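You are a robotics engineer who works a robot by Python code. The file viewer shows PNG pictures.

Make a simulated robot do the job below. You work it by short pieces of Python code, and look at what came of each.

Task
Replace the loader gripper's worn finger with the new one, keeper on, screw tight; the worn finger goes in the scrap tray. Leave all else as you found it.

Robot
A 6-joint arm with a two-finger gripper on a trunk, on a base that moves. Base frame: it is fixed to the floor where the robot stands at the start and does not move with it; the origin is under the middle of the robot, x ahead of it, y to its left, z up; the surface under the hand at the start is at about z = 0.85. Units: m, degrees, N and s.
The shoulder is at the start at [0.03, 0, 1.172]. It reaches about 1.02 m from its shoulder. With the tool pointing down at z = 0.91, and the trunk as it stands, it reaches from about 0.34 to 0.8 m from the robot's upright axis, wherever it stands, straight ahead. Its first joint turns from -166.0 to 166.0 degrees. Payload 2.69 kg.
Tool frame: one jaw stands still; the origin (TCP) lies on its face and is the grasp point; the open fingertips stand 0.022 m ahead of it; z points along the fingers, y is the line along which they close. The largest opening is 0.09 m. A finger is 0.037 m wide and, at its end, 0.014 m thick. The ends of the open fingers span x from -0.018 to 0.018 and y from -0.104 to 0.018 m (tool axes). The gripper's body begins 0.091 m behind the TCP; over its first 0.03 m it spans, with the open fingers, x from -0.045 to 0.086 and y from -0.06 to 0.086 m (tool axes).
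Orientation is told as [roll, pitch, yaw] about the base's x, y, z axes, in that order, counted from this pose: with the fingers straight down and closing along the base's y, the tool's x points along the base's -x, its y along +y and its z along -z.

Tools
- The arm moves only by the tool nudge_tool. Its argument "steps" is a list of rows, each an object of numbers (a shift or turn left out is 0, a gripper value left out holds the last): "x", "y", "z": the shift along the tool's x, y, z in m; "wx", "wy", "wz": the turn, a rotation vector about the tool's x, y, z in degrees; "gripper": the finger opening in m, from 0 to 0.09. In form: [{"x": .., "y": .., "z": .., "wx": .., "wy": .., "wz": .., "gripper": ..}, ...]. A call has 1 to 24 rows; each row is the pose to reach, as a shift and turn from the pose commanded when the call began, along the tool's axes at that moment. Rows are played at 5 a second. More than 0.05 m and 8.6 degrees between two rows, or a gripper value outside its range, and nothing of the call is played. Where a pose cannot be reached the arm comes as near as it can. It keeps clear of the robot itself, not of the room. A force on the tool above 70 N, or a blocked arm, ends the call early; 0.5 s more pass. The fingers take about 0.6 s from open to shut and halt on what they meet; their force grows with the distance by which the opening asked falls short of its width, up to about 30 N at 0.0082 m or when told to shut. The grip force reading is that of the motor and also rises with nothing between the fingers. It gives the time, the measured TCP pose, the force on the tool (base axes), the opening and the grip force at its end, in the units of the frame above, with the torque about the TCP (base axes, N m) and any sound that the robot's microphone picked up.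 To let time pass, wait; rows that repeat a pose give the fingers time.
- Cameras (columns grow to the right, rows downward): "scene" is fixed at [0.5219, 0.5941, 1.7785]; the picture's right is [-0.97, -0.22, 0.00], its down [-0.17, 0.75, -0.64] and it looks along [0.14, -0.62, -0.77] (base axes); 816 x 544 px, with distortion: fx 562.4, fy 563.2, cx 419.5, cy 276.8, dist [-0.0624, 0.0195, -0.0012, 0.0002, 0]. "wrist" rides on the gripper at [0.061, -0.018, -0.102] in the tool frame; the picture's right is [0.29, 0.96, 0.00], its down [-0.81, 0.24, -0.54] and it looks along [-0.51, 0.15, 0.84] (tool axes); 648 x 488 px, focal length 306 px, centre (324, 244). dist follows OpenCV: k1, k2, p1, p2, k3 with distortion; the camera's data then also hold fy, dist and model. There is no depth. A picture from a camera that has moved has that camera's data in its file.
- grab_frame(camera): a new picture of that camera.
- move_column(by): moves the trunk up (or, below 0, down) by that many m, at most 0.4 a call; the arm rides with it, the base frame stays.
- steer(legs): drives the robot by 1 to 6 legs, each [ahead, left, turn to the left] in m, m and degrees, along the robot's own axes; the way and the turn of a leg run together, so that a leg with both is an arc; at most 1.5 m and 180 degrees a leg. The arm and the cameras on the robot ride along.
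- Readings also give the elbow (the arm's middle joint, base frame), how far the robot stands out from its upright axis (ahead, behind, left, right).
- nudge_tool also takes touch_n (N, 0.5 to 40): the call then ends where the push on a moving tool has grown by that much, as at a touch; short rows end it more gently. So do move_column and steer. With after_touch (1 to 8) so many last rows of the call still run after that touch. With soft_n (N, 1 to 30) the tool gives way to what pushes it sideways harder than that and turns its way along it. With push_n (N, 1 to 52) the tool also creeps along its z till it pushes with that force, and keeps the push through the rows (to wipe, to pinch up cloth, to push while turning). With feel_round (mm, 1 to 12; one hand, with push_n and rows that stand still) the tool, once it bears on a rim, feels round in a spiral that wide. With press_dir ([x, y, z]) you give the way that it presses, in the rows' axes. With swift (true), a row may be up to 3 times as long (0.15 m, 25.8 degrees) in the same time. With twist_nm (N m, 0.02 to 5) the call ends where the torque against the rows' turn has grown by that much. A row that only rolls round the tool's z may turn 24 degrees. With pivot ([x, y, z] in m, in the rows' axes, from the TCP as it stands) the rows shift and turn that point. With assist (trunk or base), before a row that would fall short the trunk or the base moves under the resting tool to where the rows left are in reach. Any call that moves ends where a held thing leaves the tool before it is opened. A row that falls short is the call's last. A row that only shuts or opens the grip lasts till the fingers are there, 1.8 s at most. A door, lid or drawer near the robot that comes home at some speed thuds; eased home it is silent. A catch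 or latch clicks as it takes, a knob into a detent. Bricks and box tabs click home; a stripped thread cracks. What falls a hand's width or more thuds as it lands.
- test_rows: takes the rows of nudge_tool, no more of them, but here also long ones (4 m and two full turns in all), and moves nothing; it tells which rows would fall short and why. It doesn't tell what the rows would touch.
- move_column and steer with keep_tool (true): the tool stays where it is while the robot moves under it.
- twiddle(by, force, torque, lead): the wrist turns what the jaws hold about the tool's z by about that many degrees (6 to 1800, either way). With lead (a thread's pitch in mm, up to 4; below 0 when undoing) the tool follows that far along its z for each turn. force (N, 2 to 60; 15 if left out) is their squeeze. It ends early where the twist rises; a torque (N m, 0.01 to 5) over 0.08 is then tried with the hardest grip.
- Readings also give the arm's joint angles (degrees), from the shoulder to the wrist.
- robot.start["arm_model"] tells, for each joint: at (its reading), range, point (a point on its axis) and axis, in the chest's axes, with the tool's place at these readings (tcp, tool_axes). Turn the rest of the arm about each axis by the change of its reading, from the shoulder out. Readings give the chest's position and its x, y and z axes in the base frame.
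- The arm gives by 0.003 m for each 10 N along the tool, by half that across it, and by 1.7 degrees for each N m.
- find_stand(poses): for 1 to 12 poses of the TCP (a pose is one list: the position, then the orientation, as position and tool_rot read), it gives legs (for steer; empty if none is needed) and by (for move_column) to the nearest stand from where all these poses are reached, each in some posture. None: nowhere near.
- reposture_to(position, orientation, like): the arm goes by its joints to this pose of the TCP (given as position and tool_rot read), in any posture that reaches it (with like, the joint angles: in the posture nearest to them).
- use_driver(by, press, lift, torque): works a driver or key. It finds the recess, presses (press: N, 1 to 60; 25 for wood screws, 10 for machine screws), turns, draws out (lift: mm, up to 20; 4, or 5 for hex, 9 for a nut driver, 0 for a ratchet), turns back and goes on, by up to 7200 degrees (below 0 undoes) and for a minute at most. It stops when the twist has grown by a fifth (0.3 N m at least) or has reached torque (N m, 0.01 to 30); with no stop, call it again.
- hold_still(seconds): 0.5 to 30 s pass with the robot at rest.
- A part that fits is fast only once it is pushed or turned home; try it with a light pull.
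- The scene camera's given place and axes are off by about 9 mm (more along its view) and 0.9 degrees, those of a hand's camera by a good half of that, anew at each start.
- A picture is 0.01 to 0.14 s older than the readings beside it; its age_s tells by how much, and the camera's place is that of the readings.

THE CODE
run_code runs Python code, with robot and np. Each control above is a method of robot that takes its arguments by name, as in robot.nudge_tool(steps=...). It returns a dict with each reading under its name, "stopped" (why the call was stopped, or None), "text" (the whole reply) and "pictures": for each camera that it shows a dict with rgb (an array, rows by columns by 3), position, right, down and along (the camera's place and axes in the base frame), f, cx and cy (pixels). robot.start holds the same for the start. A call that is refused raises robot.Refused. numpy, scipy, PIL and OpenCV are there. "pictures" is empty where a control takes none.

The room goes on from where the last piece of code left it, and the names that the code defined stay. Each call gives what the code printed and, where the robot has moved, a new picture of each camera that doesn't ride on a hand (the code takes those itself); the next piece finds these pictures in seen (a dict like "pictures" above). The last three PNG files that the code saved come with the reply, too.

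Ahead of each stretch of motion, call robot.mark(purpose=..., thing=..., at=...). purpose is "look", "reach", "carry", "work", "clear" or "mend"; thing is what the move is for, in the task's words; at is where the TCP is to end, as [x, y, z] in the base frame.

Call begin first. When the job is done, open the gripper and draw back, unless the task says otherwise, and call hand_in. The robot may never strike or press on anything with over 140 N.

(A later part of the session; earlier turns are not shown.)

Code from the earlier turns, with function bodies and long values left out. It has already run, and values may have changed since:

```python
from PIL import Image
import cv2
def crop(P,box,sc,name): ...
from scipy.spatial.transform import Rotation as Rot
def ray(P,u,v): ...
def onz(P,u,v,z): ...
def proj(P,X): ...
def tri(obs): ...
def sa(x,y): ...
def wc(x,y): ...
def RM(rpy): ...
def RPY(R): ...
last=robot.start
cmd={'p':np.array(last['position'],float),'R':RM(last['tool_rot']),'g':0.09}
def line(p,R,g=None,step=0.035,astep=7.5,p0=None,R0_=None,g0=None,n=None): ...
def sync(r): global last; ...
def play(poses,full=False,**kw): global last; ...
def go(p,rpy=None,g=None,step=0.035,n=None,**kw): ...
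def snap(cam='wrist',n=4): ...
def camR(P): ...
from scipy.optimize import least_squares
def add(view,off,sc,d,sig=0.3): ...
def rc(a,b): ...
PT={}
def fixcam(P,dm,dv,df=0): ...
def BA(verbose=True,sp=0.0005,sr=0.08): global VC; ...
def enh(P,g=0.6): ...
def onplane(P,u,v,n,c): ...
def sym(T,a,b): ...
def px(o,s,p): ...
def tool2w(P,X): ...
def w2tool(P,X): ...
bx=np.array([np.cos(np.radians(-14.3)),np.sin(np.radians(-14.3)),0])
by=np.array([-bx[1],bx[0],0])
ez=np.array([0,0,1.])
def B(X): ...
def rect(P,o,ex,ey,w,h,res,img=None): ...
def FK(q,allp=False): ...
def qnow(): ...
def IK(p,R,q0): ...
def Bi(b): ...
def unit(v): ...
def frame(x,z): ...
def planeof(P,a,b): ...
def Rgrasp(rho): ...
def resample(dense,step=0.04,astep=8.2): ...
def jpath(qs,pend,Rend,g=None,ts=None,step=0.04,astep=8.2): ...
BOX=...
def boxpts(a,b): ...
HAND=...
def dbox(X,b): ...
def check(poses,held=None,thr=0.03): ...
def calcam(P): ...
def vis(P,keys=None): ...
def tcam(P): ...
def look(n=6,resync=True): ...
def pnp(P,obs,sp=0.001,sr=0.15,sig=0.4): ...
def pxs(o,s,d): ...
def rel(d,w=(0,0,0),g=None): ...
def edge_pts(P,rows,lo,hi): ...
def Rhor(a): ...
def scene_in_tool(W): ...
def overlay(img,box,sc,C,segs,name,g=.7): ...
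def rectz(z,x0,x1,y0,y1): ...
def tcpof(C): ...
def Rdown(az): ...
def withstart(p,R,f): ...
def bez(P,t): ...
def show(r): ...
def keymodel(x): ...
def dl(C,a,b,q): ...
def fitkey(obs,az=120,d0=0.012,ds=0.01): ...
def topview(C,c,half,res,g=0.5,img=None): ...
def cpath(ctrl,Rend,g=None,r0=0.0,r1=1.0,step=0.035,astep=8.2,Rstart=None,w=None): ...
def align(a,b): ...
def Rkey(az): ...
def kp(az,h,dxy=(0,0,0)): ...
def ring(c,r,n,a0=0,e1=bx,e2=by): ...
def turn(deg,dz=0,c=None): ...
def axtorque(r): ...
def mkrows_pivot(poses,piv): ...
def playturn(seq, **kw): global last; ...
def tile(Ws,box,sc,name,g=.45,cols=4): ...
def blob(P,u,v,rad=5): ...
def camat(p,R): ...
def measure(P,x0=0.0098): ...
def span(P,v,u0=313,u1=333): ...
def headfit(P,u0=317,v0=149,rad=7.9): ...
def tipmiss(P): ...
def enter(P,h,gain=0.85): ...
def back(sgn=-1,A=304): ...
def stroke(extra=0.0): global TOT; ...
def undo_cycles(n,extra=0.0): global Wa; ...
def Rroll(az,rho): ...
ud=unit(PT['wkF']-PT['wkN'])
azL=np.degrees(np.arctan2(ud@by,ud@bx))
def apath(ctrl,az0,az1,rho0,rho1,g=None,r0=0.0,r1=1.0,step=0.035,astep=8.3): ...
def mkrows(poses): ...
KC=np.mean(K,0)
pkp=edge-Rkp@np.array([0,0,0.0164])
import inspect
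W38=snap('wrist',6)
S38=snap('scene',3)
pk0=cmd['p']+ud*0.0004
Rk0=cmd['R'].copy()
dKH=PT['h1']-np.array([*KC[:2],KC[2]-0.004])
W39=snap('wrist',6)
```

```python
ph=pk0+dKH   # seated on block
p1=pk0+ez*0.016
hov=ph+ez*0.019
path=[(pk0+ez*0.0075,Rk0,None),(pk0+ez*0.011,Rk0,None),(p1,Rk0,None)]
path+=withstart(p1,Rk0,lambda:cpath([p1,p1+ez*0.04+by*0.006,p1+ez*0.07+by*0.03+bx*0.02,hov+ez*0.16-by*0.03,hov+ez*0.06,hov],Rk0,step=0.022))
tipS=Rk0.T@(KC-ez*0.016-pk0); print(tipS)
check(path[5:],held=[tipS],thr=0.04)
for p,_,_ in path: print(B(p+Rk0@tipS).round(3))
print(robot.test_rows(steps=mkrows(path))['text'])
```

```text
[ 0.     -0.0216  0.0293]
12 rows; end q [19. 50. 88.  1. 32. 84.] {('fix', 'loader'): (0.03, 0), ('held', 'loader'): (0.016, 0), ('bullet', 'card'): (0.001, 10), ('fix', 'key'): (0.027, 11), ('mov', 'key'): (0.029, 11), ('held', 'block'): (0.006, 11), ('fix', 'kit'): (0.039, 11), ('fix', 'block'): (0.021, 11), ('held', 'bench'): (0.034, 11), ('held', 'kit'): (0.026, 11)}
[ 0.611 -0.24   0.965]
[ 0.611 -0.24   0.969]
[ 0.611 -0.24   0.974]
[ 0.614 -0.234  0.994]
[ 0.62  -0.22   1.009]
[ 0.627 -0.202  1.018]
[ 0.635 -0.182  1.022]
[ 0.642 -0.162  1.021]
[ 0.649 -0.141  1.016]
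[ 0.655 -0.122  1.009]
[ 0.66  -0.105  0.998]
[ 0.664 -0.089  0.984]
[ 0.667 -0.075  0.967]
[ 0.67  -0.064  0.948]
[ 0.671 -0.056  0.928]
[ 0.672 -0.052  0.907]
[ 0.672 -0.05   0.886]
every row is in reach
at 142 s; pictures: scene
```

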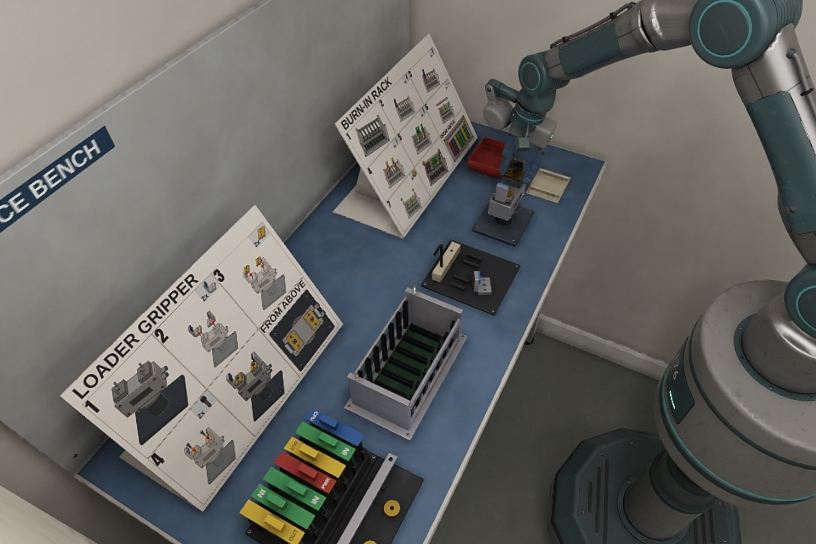

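```python
cS=VC['S']
c0=onz(cS,404,237.5,0.852); c1=onplane(cS,334.5,123,c0,by) if True else None
print(B(c0),B(c1))
lean=(B(c1)[0]-B(c0)[0])/(c1[2]-c0[2]); print('lean',lean)
m=min(B(c0)[0]+lean*((p+R@x)[2]-0.852)-B(p+R@x)[0] for p,R,_ in path for x in HAND['bullet']); print('gap',m)
if m>0.03:
    play(path)
    W40=snap('wrist',6)
    Image.fromarray(enh(W40['rgb'],.7)).resize((1296,976),Image.LANCZOS).save('a.png')
    crop(enh(W40['rgb'],.7),(200,130,360,280),7.5,'b.png')
```

```text
[ 0.7944 -0.0605  0.852 ] [ 14.4264  -9.6406 -20.7228]
lean -0.6318520460257889
gap -0.20758878597575348
at 142 s; pictures: none, as the robot has not moved
```

```python
o,d=ray(cS,334.5,123); c1=o+d*((c0-o)@by)/(d@by)
print(B(c0),B(c1))
lean=(B(c1)[0]-B(c0)[0])/(c1[2]-c0[2]); print('lean',lean)
def cardgap(path): return min(B(c0)[0]+lean*((p+R@x)[2]-0.852)-B(p+R@x)[0] for p,R,_ in path for L in HAND.values() for x in L)
print('gap',cardgap(path))
print(B(onz(cS,477.5,137.5,0.852)))
```

```text
[ 0.7944 -0.0605  0.852 ] [ 0.9468 -0.0605  1.1117]
lean 0.5868966833181124
gap 0.1114630721668386
[ 0.7946 -0.4816  0.852 ]
at 142 s; pictures: none, as the robot has not moved
```

```python
play(path)
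W40=snap('wrist',6)
Image.fromarray(enh(W40['rgb'],.7)).resize((1296,976),Image.LANCZOS).save('a.png')
crop(enh(W40['rgb'],.7),(200,130,360,280),7.5,'b.png')
```

```text
{'time_s': 145.7, 'position': [0.6523, -0.2177, 0.9179], 'tool_rot': [10.0, 0.4, -104.8], 'wrist_force': [0.0, 0.4, -0.3], 'torque': [0.01, 0.0, 0.01], 'grip_width': 0.0373, 'grip_force': 5.8, 'joint angles': [19.7, 49.1, 0.0, 88.7, 2.3, 32.0, 83.3]} []
at 146 s; pictures: scene, a.png, b.png
```

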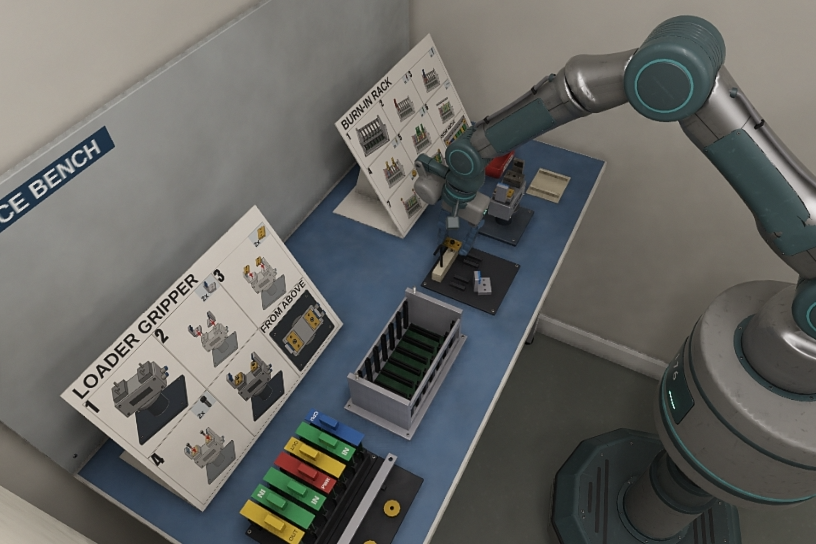

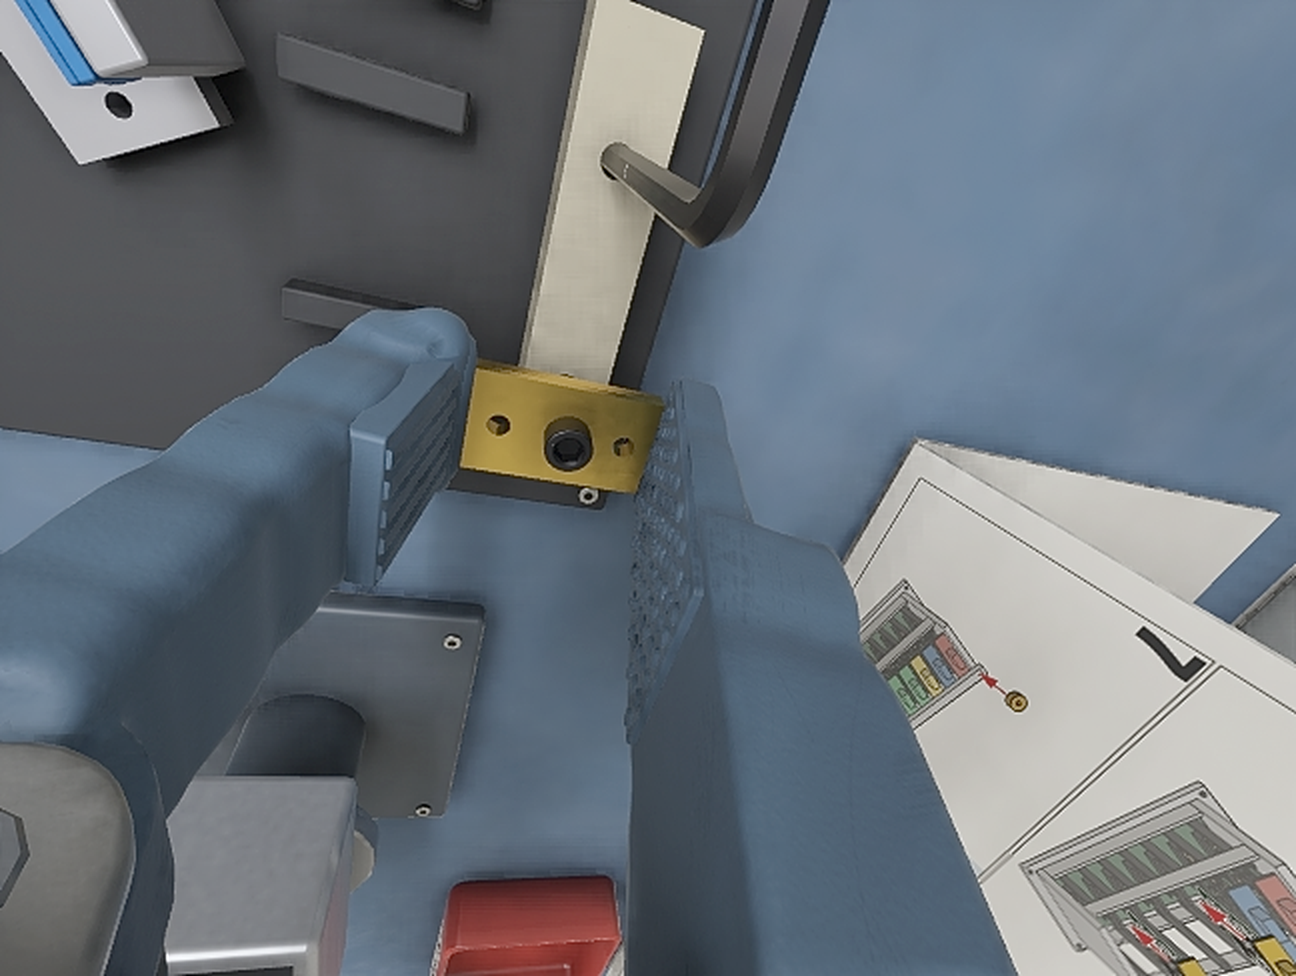

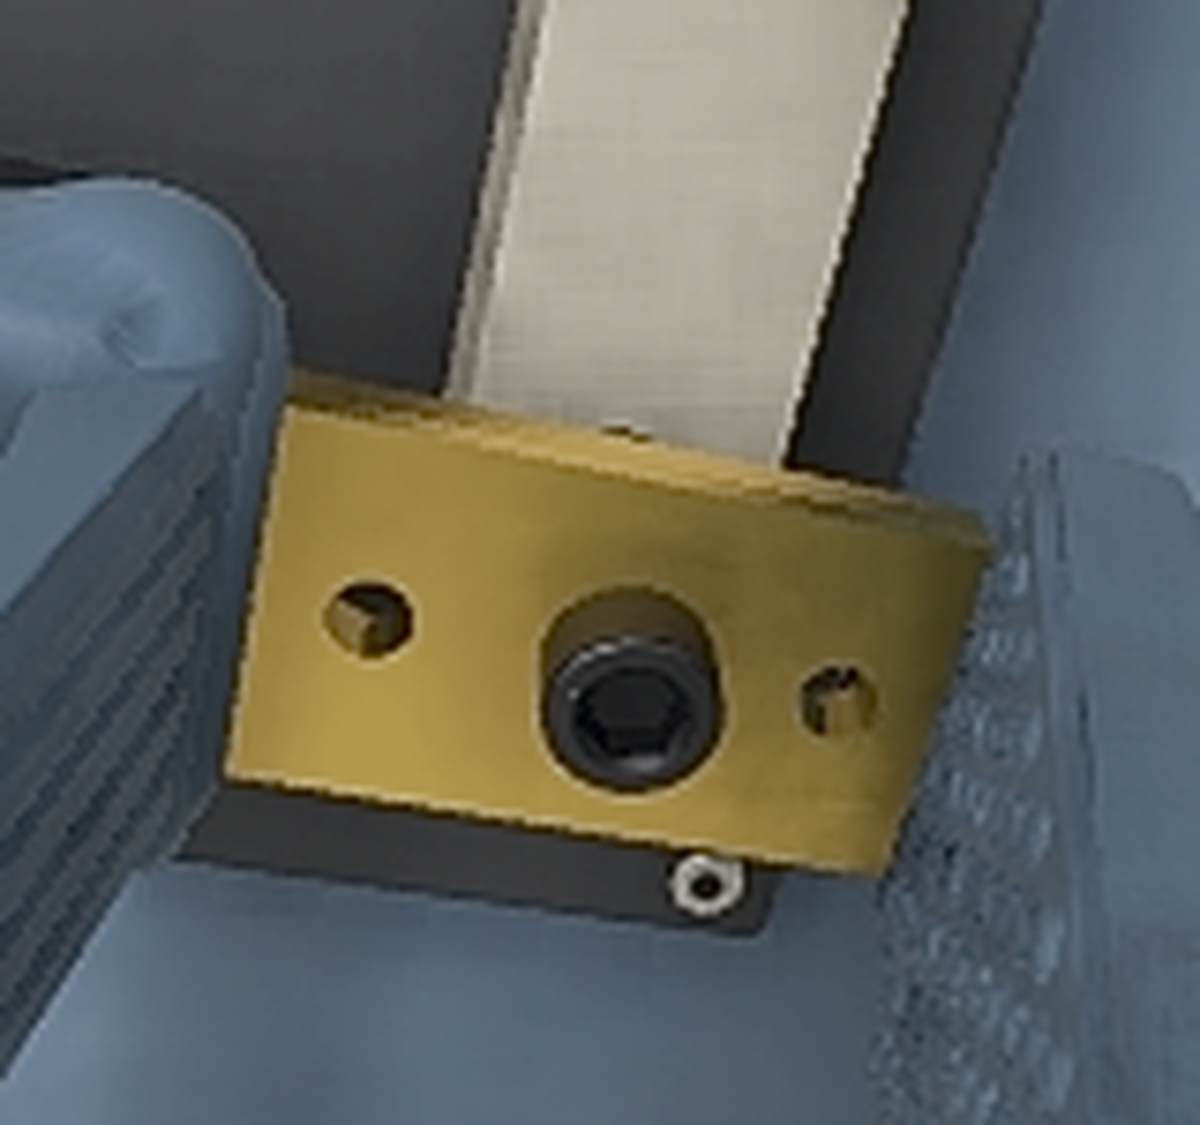

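```python
def patches(P,C,names,name,h=10,sc=14,g=.7,cols=4):
    img=Image.fromarray(enh(P['rgb'],g)); n=len(names); s=2*h*sc
    out=np.zeros((((n-1)//cols+1)*s,cols*s,3),np.uint8); org={}
    for i,k in enumerate(names):
        uv=proj(C,PT[k]); o=np.round(uv).astype(int)-h
        t=np.array(img.crop((o[0],o[1],o[0]+2*h,o[1]+2*h)).resize((s,s),Image.BICUBIC))
        c=((uv-o)*sc).astype(int); cv2.circle(t,tuple(int(v) for v in c),2,(255,0,0),-1)
        cv2.putText(t,k,(3,16),0,0.6,(0,255,0),1); t[0]=255;t[:,0]=255
        r,cc=divmod(i,cols); out[r*s:(r+1)*s,cc*s:(cc+1)*s]=t; org[k]=(o,np.array([cc*s,r*s]),sc)
        print(k,'dot at',c+[cc*s,r*s])
    Image.fromarray(out).save(name)
    return lambda d:{k:tuple(org[k][0]+(np.array(v)-org[k][1])/org[k][2]) for k,v in d.items()}
C40=calcam(W40)
rd=patches(W40,C40,['blk2','kFR','nR','nf1','bFL','bFR','h2','nt1'],'b.png')
```

```text
blk2 dot at [138 134]
kFR dot at [426 138]
nR dot at [698 141]
nf1 dot at [977 138]
bFL dot at [143 414]
bFR dot at [418 415]
h2 dot at [702 418]
nt1 dot at [973 424]
at 146 s; pictures: b.png
```

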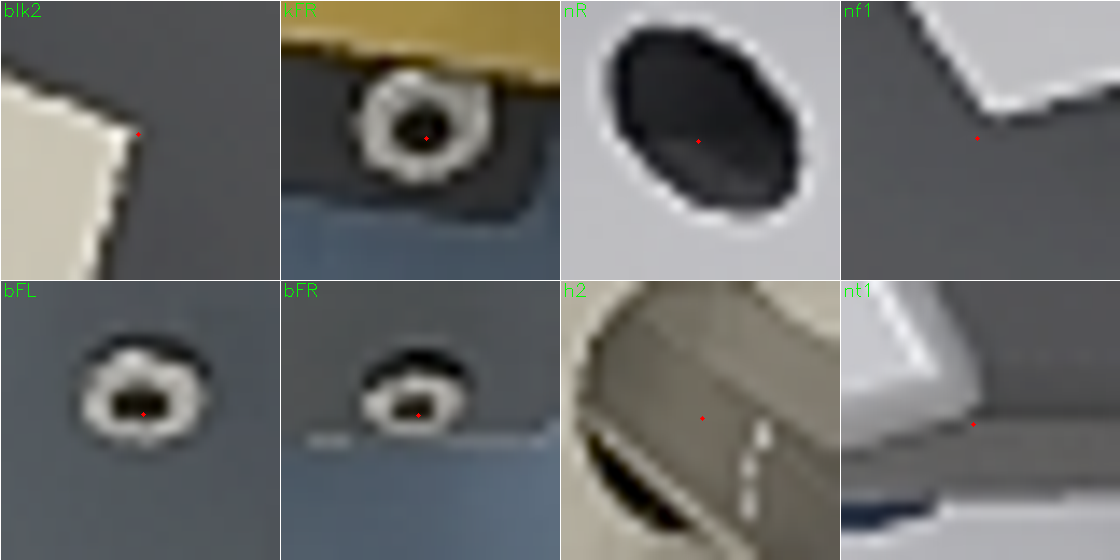

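```python
o40=rd({'blk2':(139,127),'kFR':(423,127),'nR':(704,119),'nf1':(988,124),'bFL':(140,404),'bFR':(414,408)})
p40,R40,C40=pnp(W40,o40)
print('minus cmd',B(p40-cmd['p'])*1e3)
def cp(x,y): return (200+x/7.5,130+y/7.5)
okp={'KN':cp(370,620),'KF':cp(838,702),'K0':cp(287,405),'K1':cp(992,548),'K2':cp(884,875),'K3':cp(228,775)}
def fitobj(C,obs,P0,c0,t0,sr=3.0,R0=np.eye(3),sig=0.3):
    ks=list(obs); X=np.array([P0[k]-c0 for k in ks]); U=np.array([obs[k] for k in ks])
    def f(x): return np.r_[((proj(C,X@(Rot.from_rotvec(x[3:]).as_matrix()@R0).T+t0+x[:3]).T-U)/sig).ravel(),x[3:]/np.radians(sr)]
    s=least_squares(f,np.zeros(6),x_scale=1e-3); x=s.x; sd=np.sqrt(np.diag(np.linalg.inv(s.jac.T@s.jac)))
    print('obj at',B(t0+x[:3]).round(4),'rot(bench) deg',np.degrees(B(x[3:])).round(2),'sd',(sd[:3]*1e3).round(2),np.degrees(sd[3:]).round(2),'res',(s.fun[:-3]*sig).round(1))
    return t0+x[:3],Rot.from_rotvec(x[3:]).as_matrix()@R0
kc40,kR40=fitobj(C40,okp,PT,KC,PT['h1']+ez*0.023,sr=1.0)
print('h1',B(PT['h1']))
sh=onz(C40,*cp(632,715),kc40[2]+0.006); print('screw head',B(sh))
print('by hand pose',B(p40+R40@Rk0.T@(KC-pk0)))
print('hole edge seen',B(onz(C40,*cp(622,427),PT['h1'][2])))
```

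```text
pnp shift mm [-0.1  -0.33  0.5 ] [0.02 0.   0.08] res px [ 0.  -0.1  0.1  0.1  0.2  0.4 -0.2 -0.2  0.  -0.  -0.  -0.1] 
 tcp [ 0.6522 -0.2181  0.92  ] [  10.12    0.35 -104.58]
minus cmd [-1.962   0.2351  1.5125]
obj at [ 0.6696 -0.0503  0.9036] rot(bench) deg [ 0.77 -0.39 -0.33] sd [0.05 0.19 0.34] [0.56 0.52 0.25] res [ 0.1 -0.1 -0.3  0.1  0.1  0.1 -0.  -0.2  0.2  0.  -0.2  0.1]
h1 [ 0.6717 -0.0504  0.8788]
screw head [ 0.6703 -0.0501  0.9096]
by hand pose [ 0.6697 -0.05    0.9034]
hole edge seen [ 0.671  -0.0468  0.8788]
at 146 s; pictures: none, as the robot has not moved
```

```python
c=cmd['p']+bx*0.0015-by*0.0003
play([(c-ez*0.003,Rk0,None),(c-ez*0.006,Rk0,None),(c-ez*0.008,Rk0,None),(c-ez*0.010,Rk0,None),(c-ez*0.0125,Rk0,None),(c-ez*0.015,Rk0,None)])
W41=snap('wrist',6)
crop(enh(W41['rgb'],.7),(200,130,360,280),7.5,'a.png')
rd=patches(W41,calcam(W41),['blk2','kFR','nR','nf1','bFL','bFR','h2','nt1'],'b.png')
```

```text
{'time_s': 147.4, 'position': [0.6532, -0.2179, 0.9032], 'tool_rot': [10.0, 0.4, -104.8], 'wrist_force': [0.4, 0.3, 0.0], 'torque': [0.03, 0.01, -0.03], 'grip_width': 0.0373, 'grip_force': 6.3, 'joint angles': [19.7, 50.9, 0.0, 88.0, 2.4, 30.9, 83.0]} []
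blk2 dot at [141 137]
kFR dot at [420 135]
nR dot at [703 133]
nf1 dot at [975 134]
bFL dot at [136 413]
bFR dot at [426 421]
h2 dot at [695 419]
nt1 dot at [986 422]
at 148 s; pictures: scene, a.png, b.png
```

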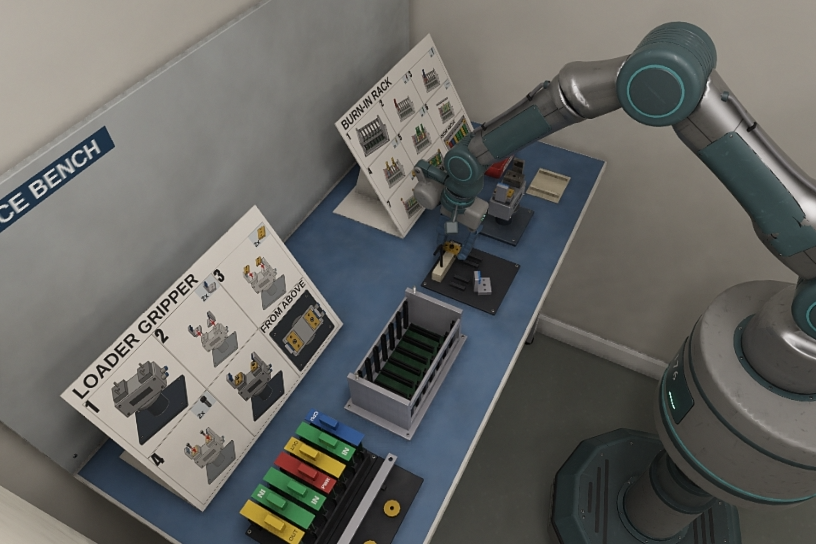

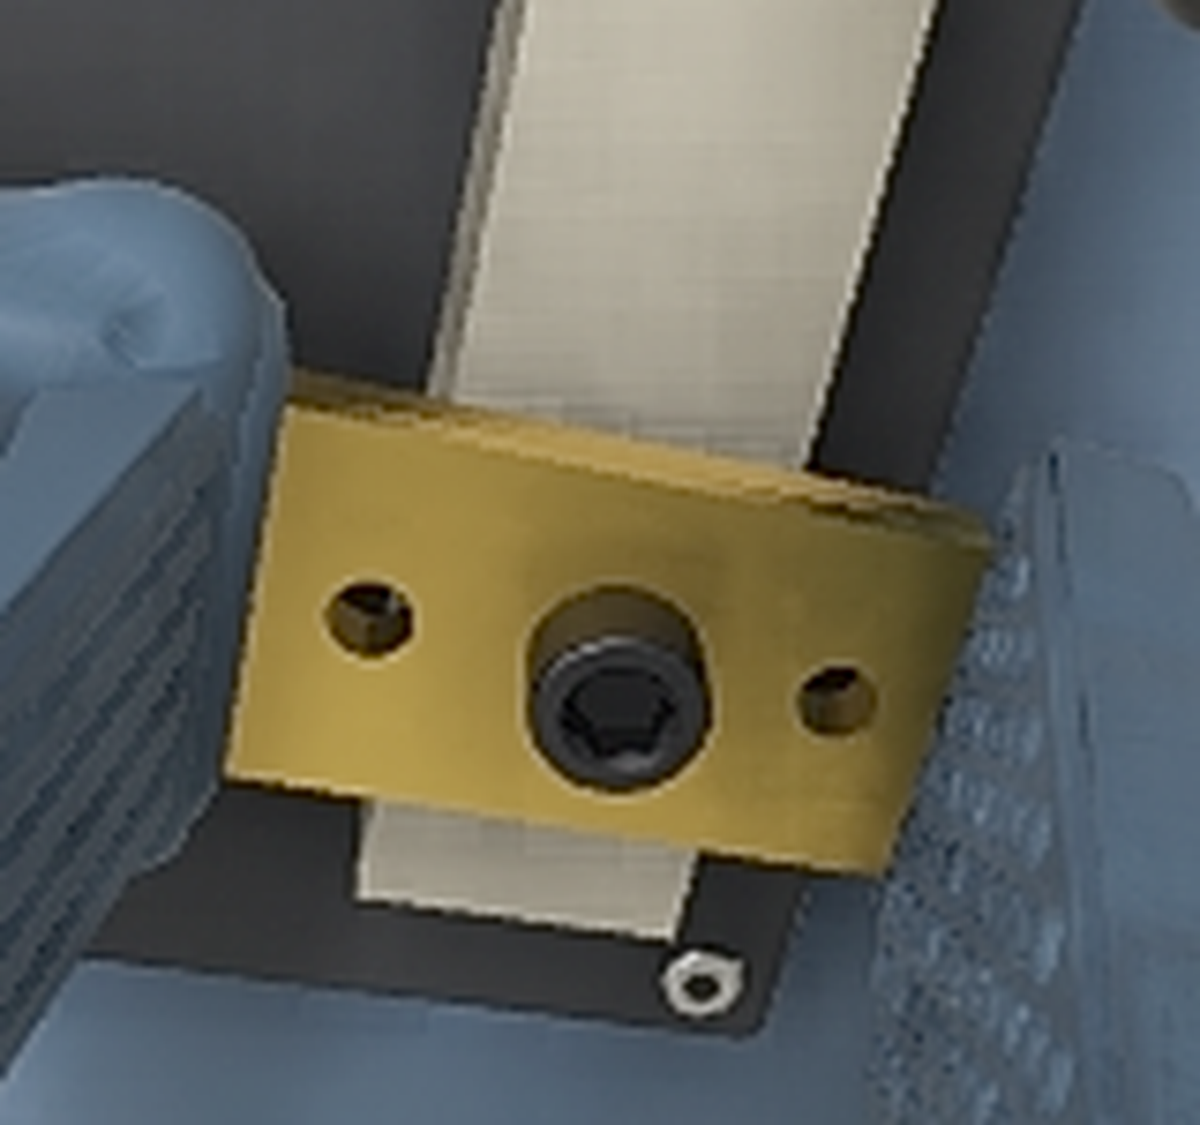

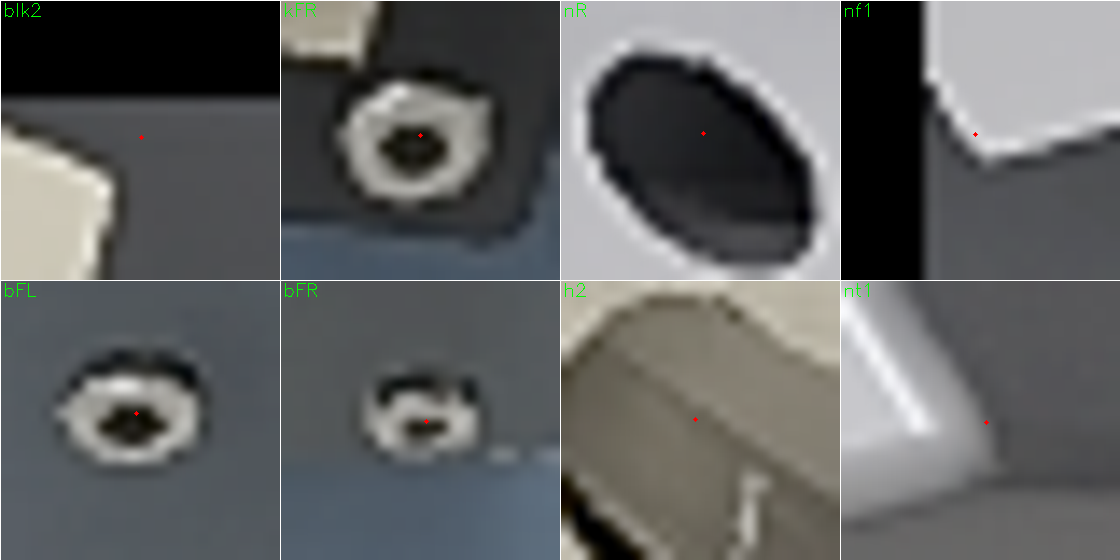

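```python
o41=rd({'blk2':(118,178),'kFR':(414,146),'nR':(703,160),'nf1':(986,168),'bFL':(131,424),'bFR':(422,426)})
o41['blk1']=cp(673,942); o41['blk4']=cp(355,898)
p41,R41,C41=pnp(W41,o41)
print('minus cmd',B(p41-cmd['p'])*1e3)
kc41,kR41=fitobj(C41,okp,PT,KC,PT['h1']+ez*0.01,sr=1.0)
print('by hand pose',B(p41+R41@Rk0.T@(KC-pk0)))
print('screw head',B(onz(C41,*cp(618,715),kc41[2]+0.006)))
```

```text
pnp shift mm [0.43 0.63 0.2 ] [0.03 0.03 0.01] res px [ 0.2 -0.1 -0.2  0.2  0.3  0.5 -0.4 -0.2 -0.1 -0.2 -0.   0.1  0.1 -0.1
 -0.  -0.2] 
 tcp [ 0.6542 -0.2197  0.9042] [   9.98    0.36 -104.57]
minus cmd [-1.082  -0.5843  0.7172]
obj at [ 0.6719 -0.0514  0.8878] rot(bench) deg [ 0.78 -0.3  -0.31] sd [0.05 0.19 0.34] [0.56 0.52 0.25] res [ 0.1 -0.1 -0.3  0.1  0.1  0.1 -0.  -0.2  0.2  0.  -0.2  0.1]
by hand pose [ 0.6721 -0.0512  0.8876]
screw head [ 0.6719 -0.0513  0.8938]
at 148 s; pictures: none, as the robot has not moved
```

```python
c=cmd['p']-bx*0.0002+by*0.0006
play([(c-ez*0.002,Rk0,None),(c-ez*0.0037,Rk0,None),(c-ez*0.0048,Rk0,None)])
W42=snap('wrist',6)
crop(enh(W42['rgb'],.7),(200,130,360,280),7.5,'a.png')
rd=patches(W42,calcam(W42),['blk1','kFR','nR','blk4','bFL','bFR','h2','nt1'],'b.png')
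```

```text
{'time_s': 148.3, 'position': [0.6553, -0.2173, 0.8996], 'tool_rot': [10.0, 0.4, -104.8], 'wrist_force': [-0.2, 0.4, -0.8], 'torque': [0.0, 0.01, -0.01], 'grip_width': 0.0373, 'grip_force': 6.0, 'joint angles': [19.7, 51.3, 0.0, 87.9, 2.3, 30.6, 83.1]} []
blk1 dot at [137 133]
kFR dot at [421 143]
nR dot at [703 140]
blk4 dot at [986 139]
bFL dot at [139 423]
bFR dot at [416 416]
h2 dot at [705 419]
nt1 dot at [976 425]
at 148 s; pictures: scene, a.png, b.png
```

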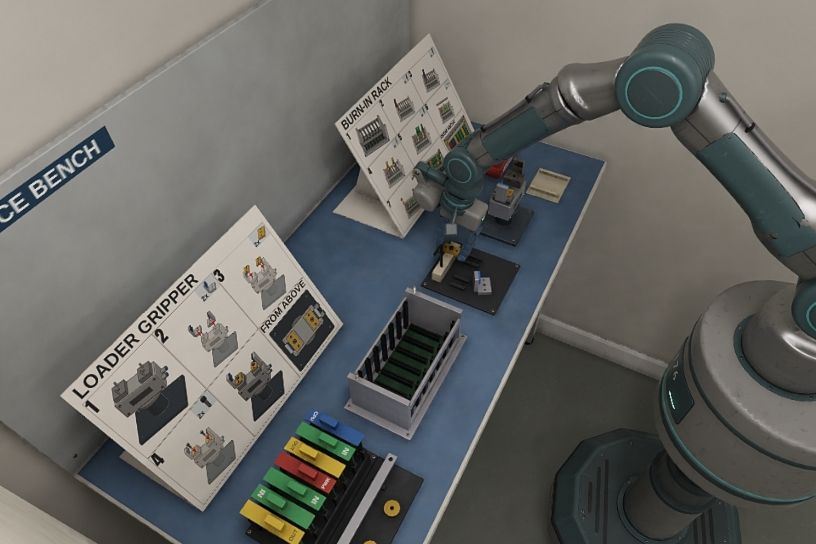

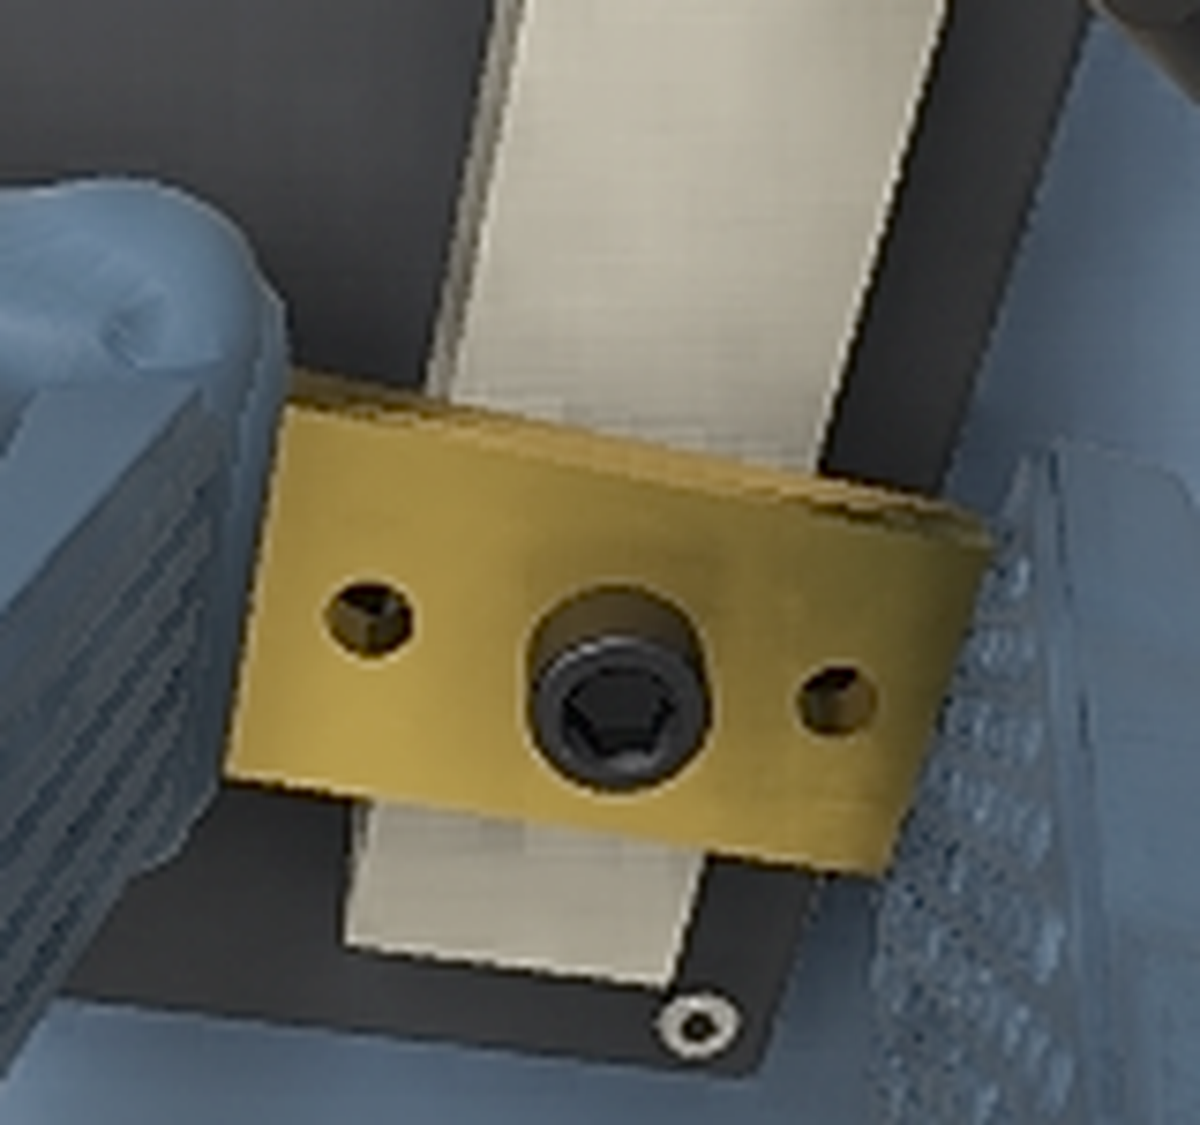

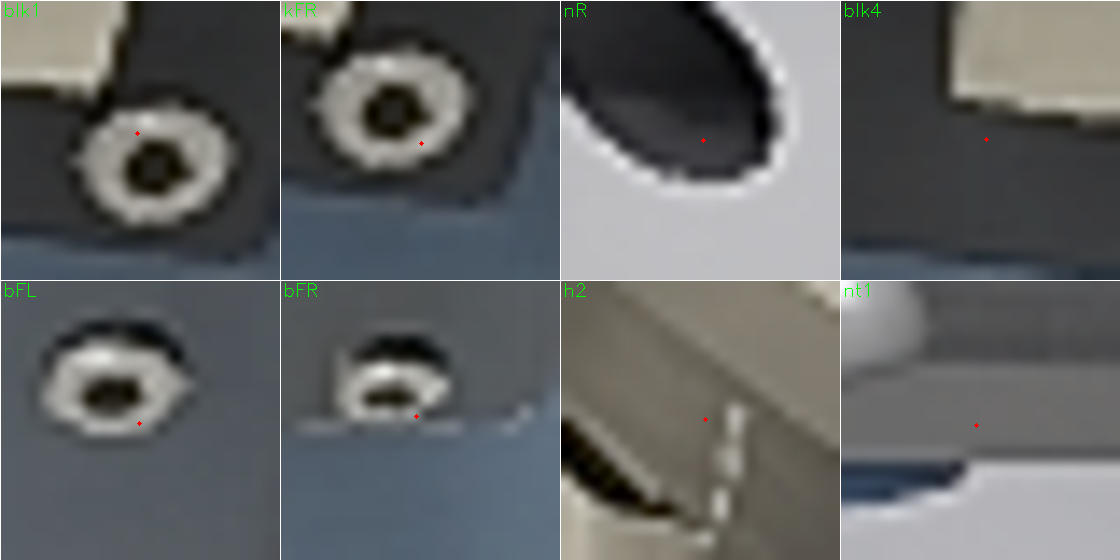

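```python
o42=rd({'kFR':(392,110),'bFL':(112,394),'bFR':(389,396),'blk1':(104,96),'blk4':(946,102)})
p42,R42,C42=pnp(W42,o42)
print('minus cmd',B(p42-cmd['p'])*1e3)
kc42,kR42=fitobj(C42,okp,PT,KC,PT['h1']+ez*0.004,sr=1.0)
print('by hand pose',B(p42+R42@Rk0.T@(KC-pk0)))
pKset=cmd['p'].copy()
for nm in ['W1','W3','W21']:
    Image.fromarray(topview(VC[nm],Bi([0.71,-0.39,0.885]),0.11,0.0004)).save(nm+'.png') if False else None
ims=[np.array(topview(VC[nm],Bi(np.array([0.71,-0.39,0.885])),0.11,0.0005,g=.7)) for nm in ['W1','W3','W21','S']]
Image.fromarray(np.vstack([np.hstack(ims[:2]),np.hstack(ims[2:])])).save('a.png')
```

```text
pnp shift mm [ 0.91 -1.09  0.5 ] [-0.07 -0.05  0.05] res px [-0.   0.1 -0.2  0.1  0.2 -0.1 -0.1  0.   0.2 -0.1] 
 tcp [ 0.6548 -0.2191  0.8999] [  10.09    0.28 -104.61]
minus cmd [-0.4912 -0.3778  1.2744]
obj at [ 0.6723 -0.0506  0.8835] rot(bench) deg [ 0.72 -0.38 -0.36] sd [0.05 0.19 0.34] [0.56 0.52 0.25] res [ 0.1 -0.1 -0.3  0.1  0.1  0.1  0.  -0.2  0.2  0.  -0.2  0.1]
by hand pose [ 0.6725 -0.0504  0.8833]
at 148 s; pictures: a.png
```

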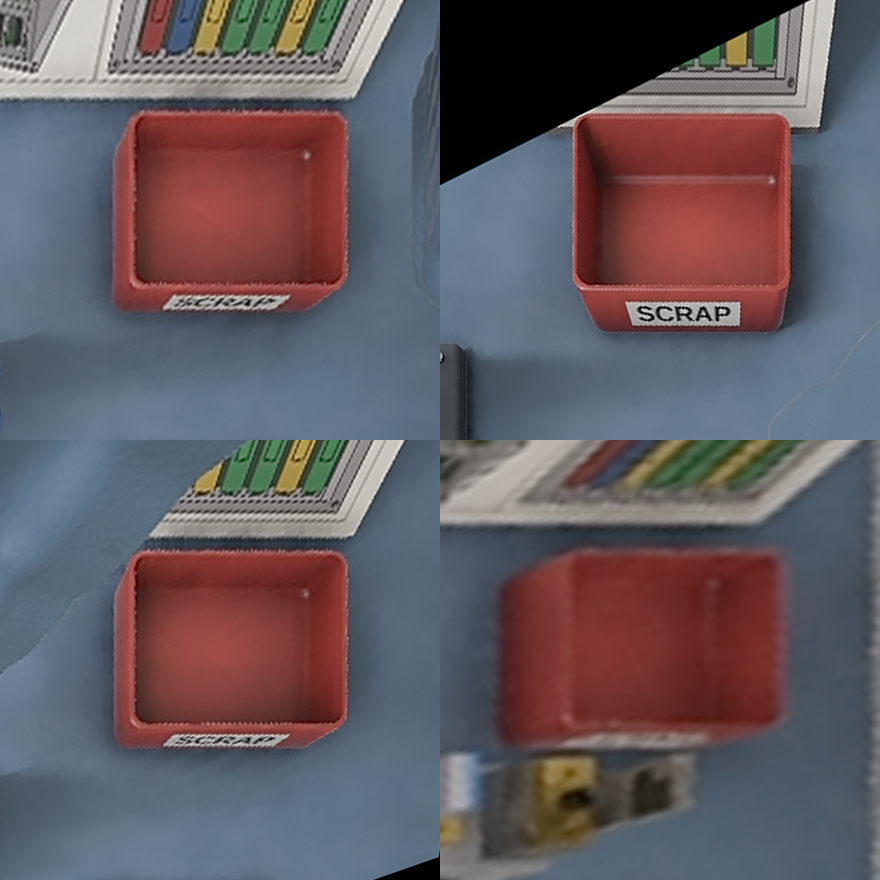

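```python
BOX['tray']=([0.676,-0.455,0.85],[0.765,-0.346,0.886])
if 'card' in BOX: CARDBOX=BOX.pop('card')
c=cmd['p']-ez*0.0006-bx*0.0003; pKset=c.copy()
play([(c,Rk0,None),(c,Rk0,0.044)])
Rf=Rroll(90+azL,0)
pw=Bi(np.array([0.6230+0.004,-0.2590,0.9955]))
robot.mark(purpose='reach',thing='worn finger',at=[float(v) for v in pw])
p1=c+ez*0.012+bx*0.001
pa=pw+ez*0.028
path=[(c+ez*0.004+bx*0.0007,Rk0,0.044),(p1,Rk0,0.044)]+withstart(p1,Rk0,lambda:cpath([p1,p1+ez*0.10,p1+ez*0.19-by*0.03,pa+ez*0.07+bx*0.01,pa+ez*0.03,pa],Rf,g=0.040,r0=0.1,r1=0.7,step=0.034))
path+=[(pw+ez*0.014,Rf,0.040),(pw+ez*0.005,Rf,0.036),(pw,Rf,0.036)]
check(path[:-3],thr=0.035); print(cardgap(path))
for p,R,_ in path: print(B(p+R[:,2]*0.022).round(3))
```

```text
{'time_s': 149.0, 'position': [0.6542, -0.2156, 0.8984], 'tool_rot': [10.0, 0.4, -104.7], 'wrist_force': [-0.2, -0.3, 1.2], 'torque': [0.0, 0.01, -0.02], 'grip_width': 0.0436, 'grip_force': 0.1, 'joint angles': [19.6, 51.3, 0.0, 88.0, 2.4, 30.6, 83.2]} []
13 rows; end q [38. 45. 78.  0. 57. 66.] {('fix', 'bench'): (0.03, 0), ('fix', 'kit'): (0.022, 0), ('fix', 'block'): (0.011, 0), ('fix', 'key'): (0.027, 1), ('mov', 'key'): (0.028, 0), ('fix', 'loader'): (0.002, 12)}
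0.10013796656042162
[ 0.693 -0.05   0.88 ]
[ 0.694 -0.05   0.888]
[ 0.694 -0.052  0.919]
[ 0.693 -0.057  0.95 ]
[ 0.69  -0.069  0.979]
[ 0.685 -0.086  1.004]
[ 0.679 -0.11   1.024]
[ 0.671 -0.137  1.039]
[ 0.662 -0.166  1.047]
[ 0.652 -0.195  1.049]
[ 0.642 -0.225  1.045]
[ 0.632 -0.25   1.03 ]
[ 0.627 -0.259  1.002]
[ 0.627 -0.259  0.988]
[ 0.627 -0.259  0.978]
[ 0.627 -0.259  0.974]
at 149 s; pictures: scene
```

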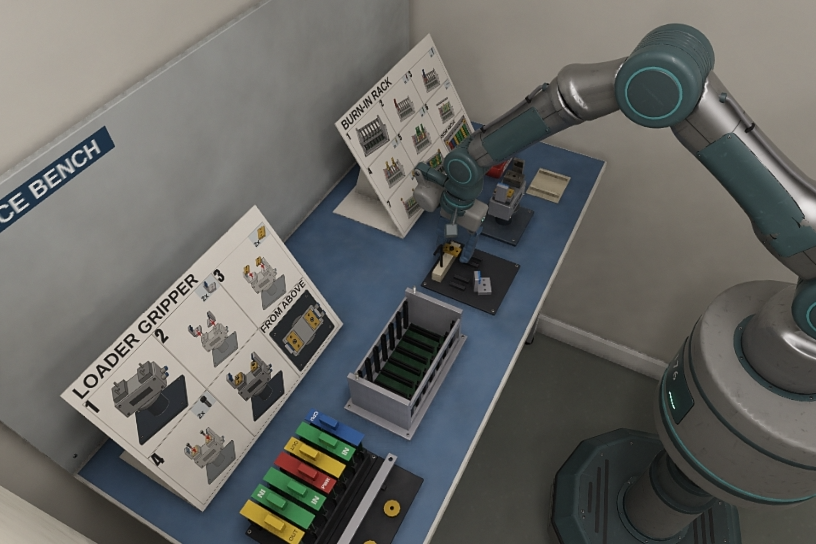

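```python
W43=snap('wrist',4)
crop(enh(W43['rgb'],.7),(200,130,360,280),7.5,'c.png')
play(path)
W44=snap('wrist',8)
Image.fromarray(enh(W44['rgb'],.7)).resize((1296,976),Image.LANCZOS).save('a.png')
crop(enh(W44['rgb'],.7),(200,100,400,300),6,'b.png')
```

```text
{'time_s': 152.8, 'position': [0.5445, -0.4062, 0.995], 'tool_rot': [0.0, 0.3, -104.6], 'wrist_force': [-0.5, 0.3, 0.0], 'torque': [0.02, 0.01, 0.03], 'grip_width': 0.0355, 'grip_force': 0.1, 'joint angles': [38.4, 46.7, 0.0, 78.7, 0.3, 54.7, 65.9]} []
at 153 s; pictures: scene, c.png, a.png, b.png
```

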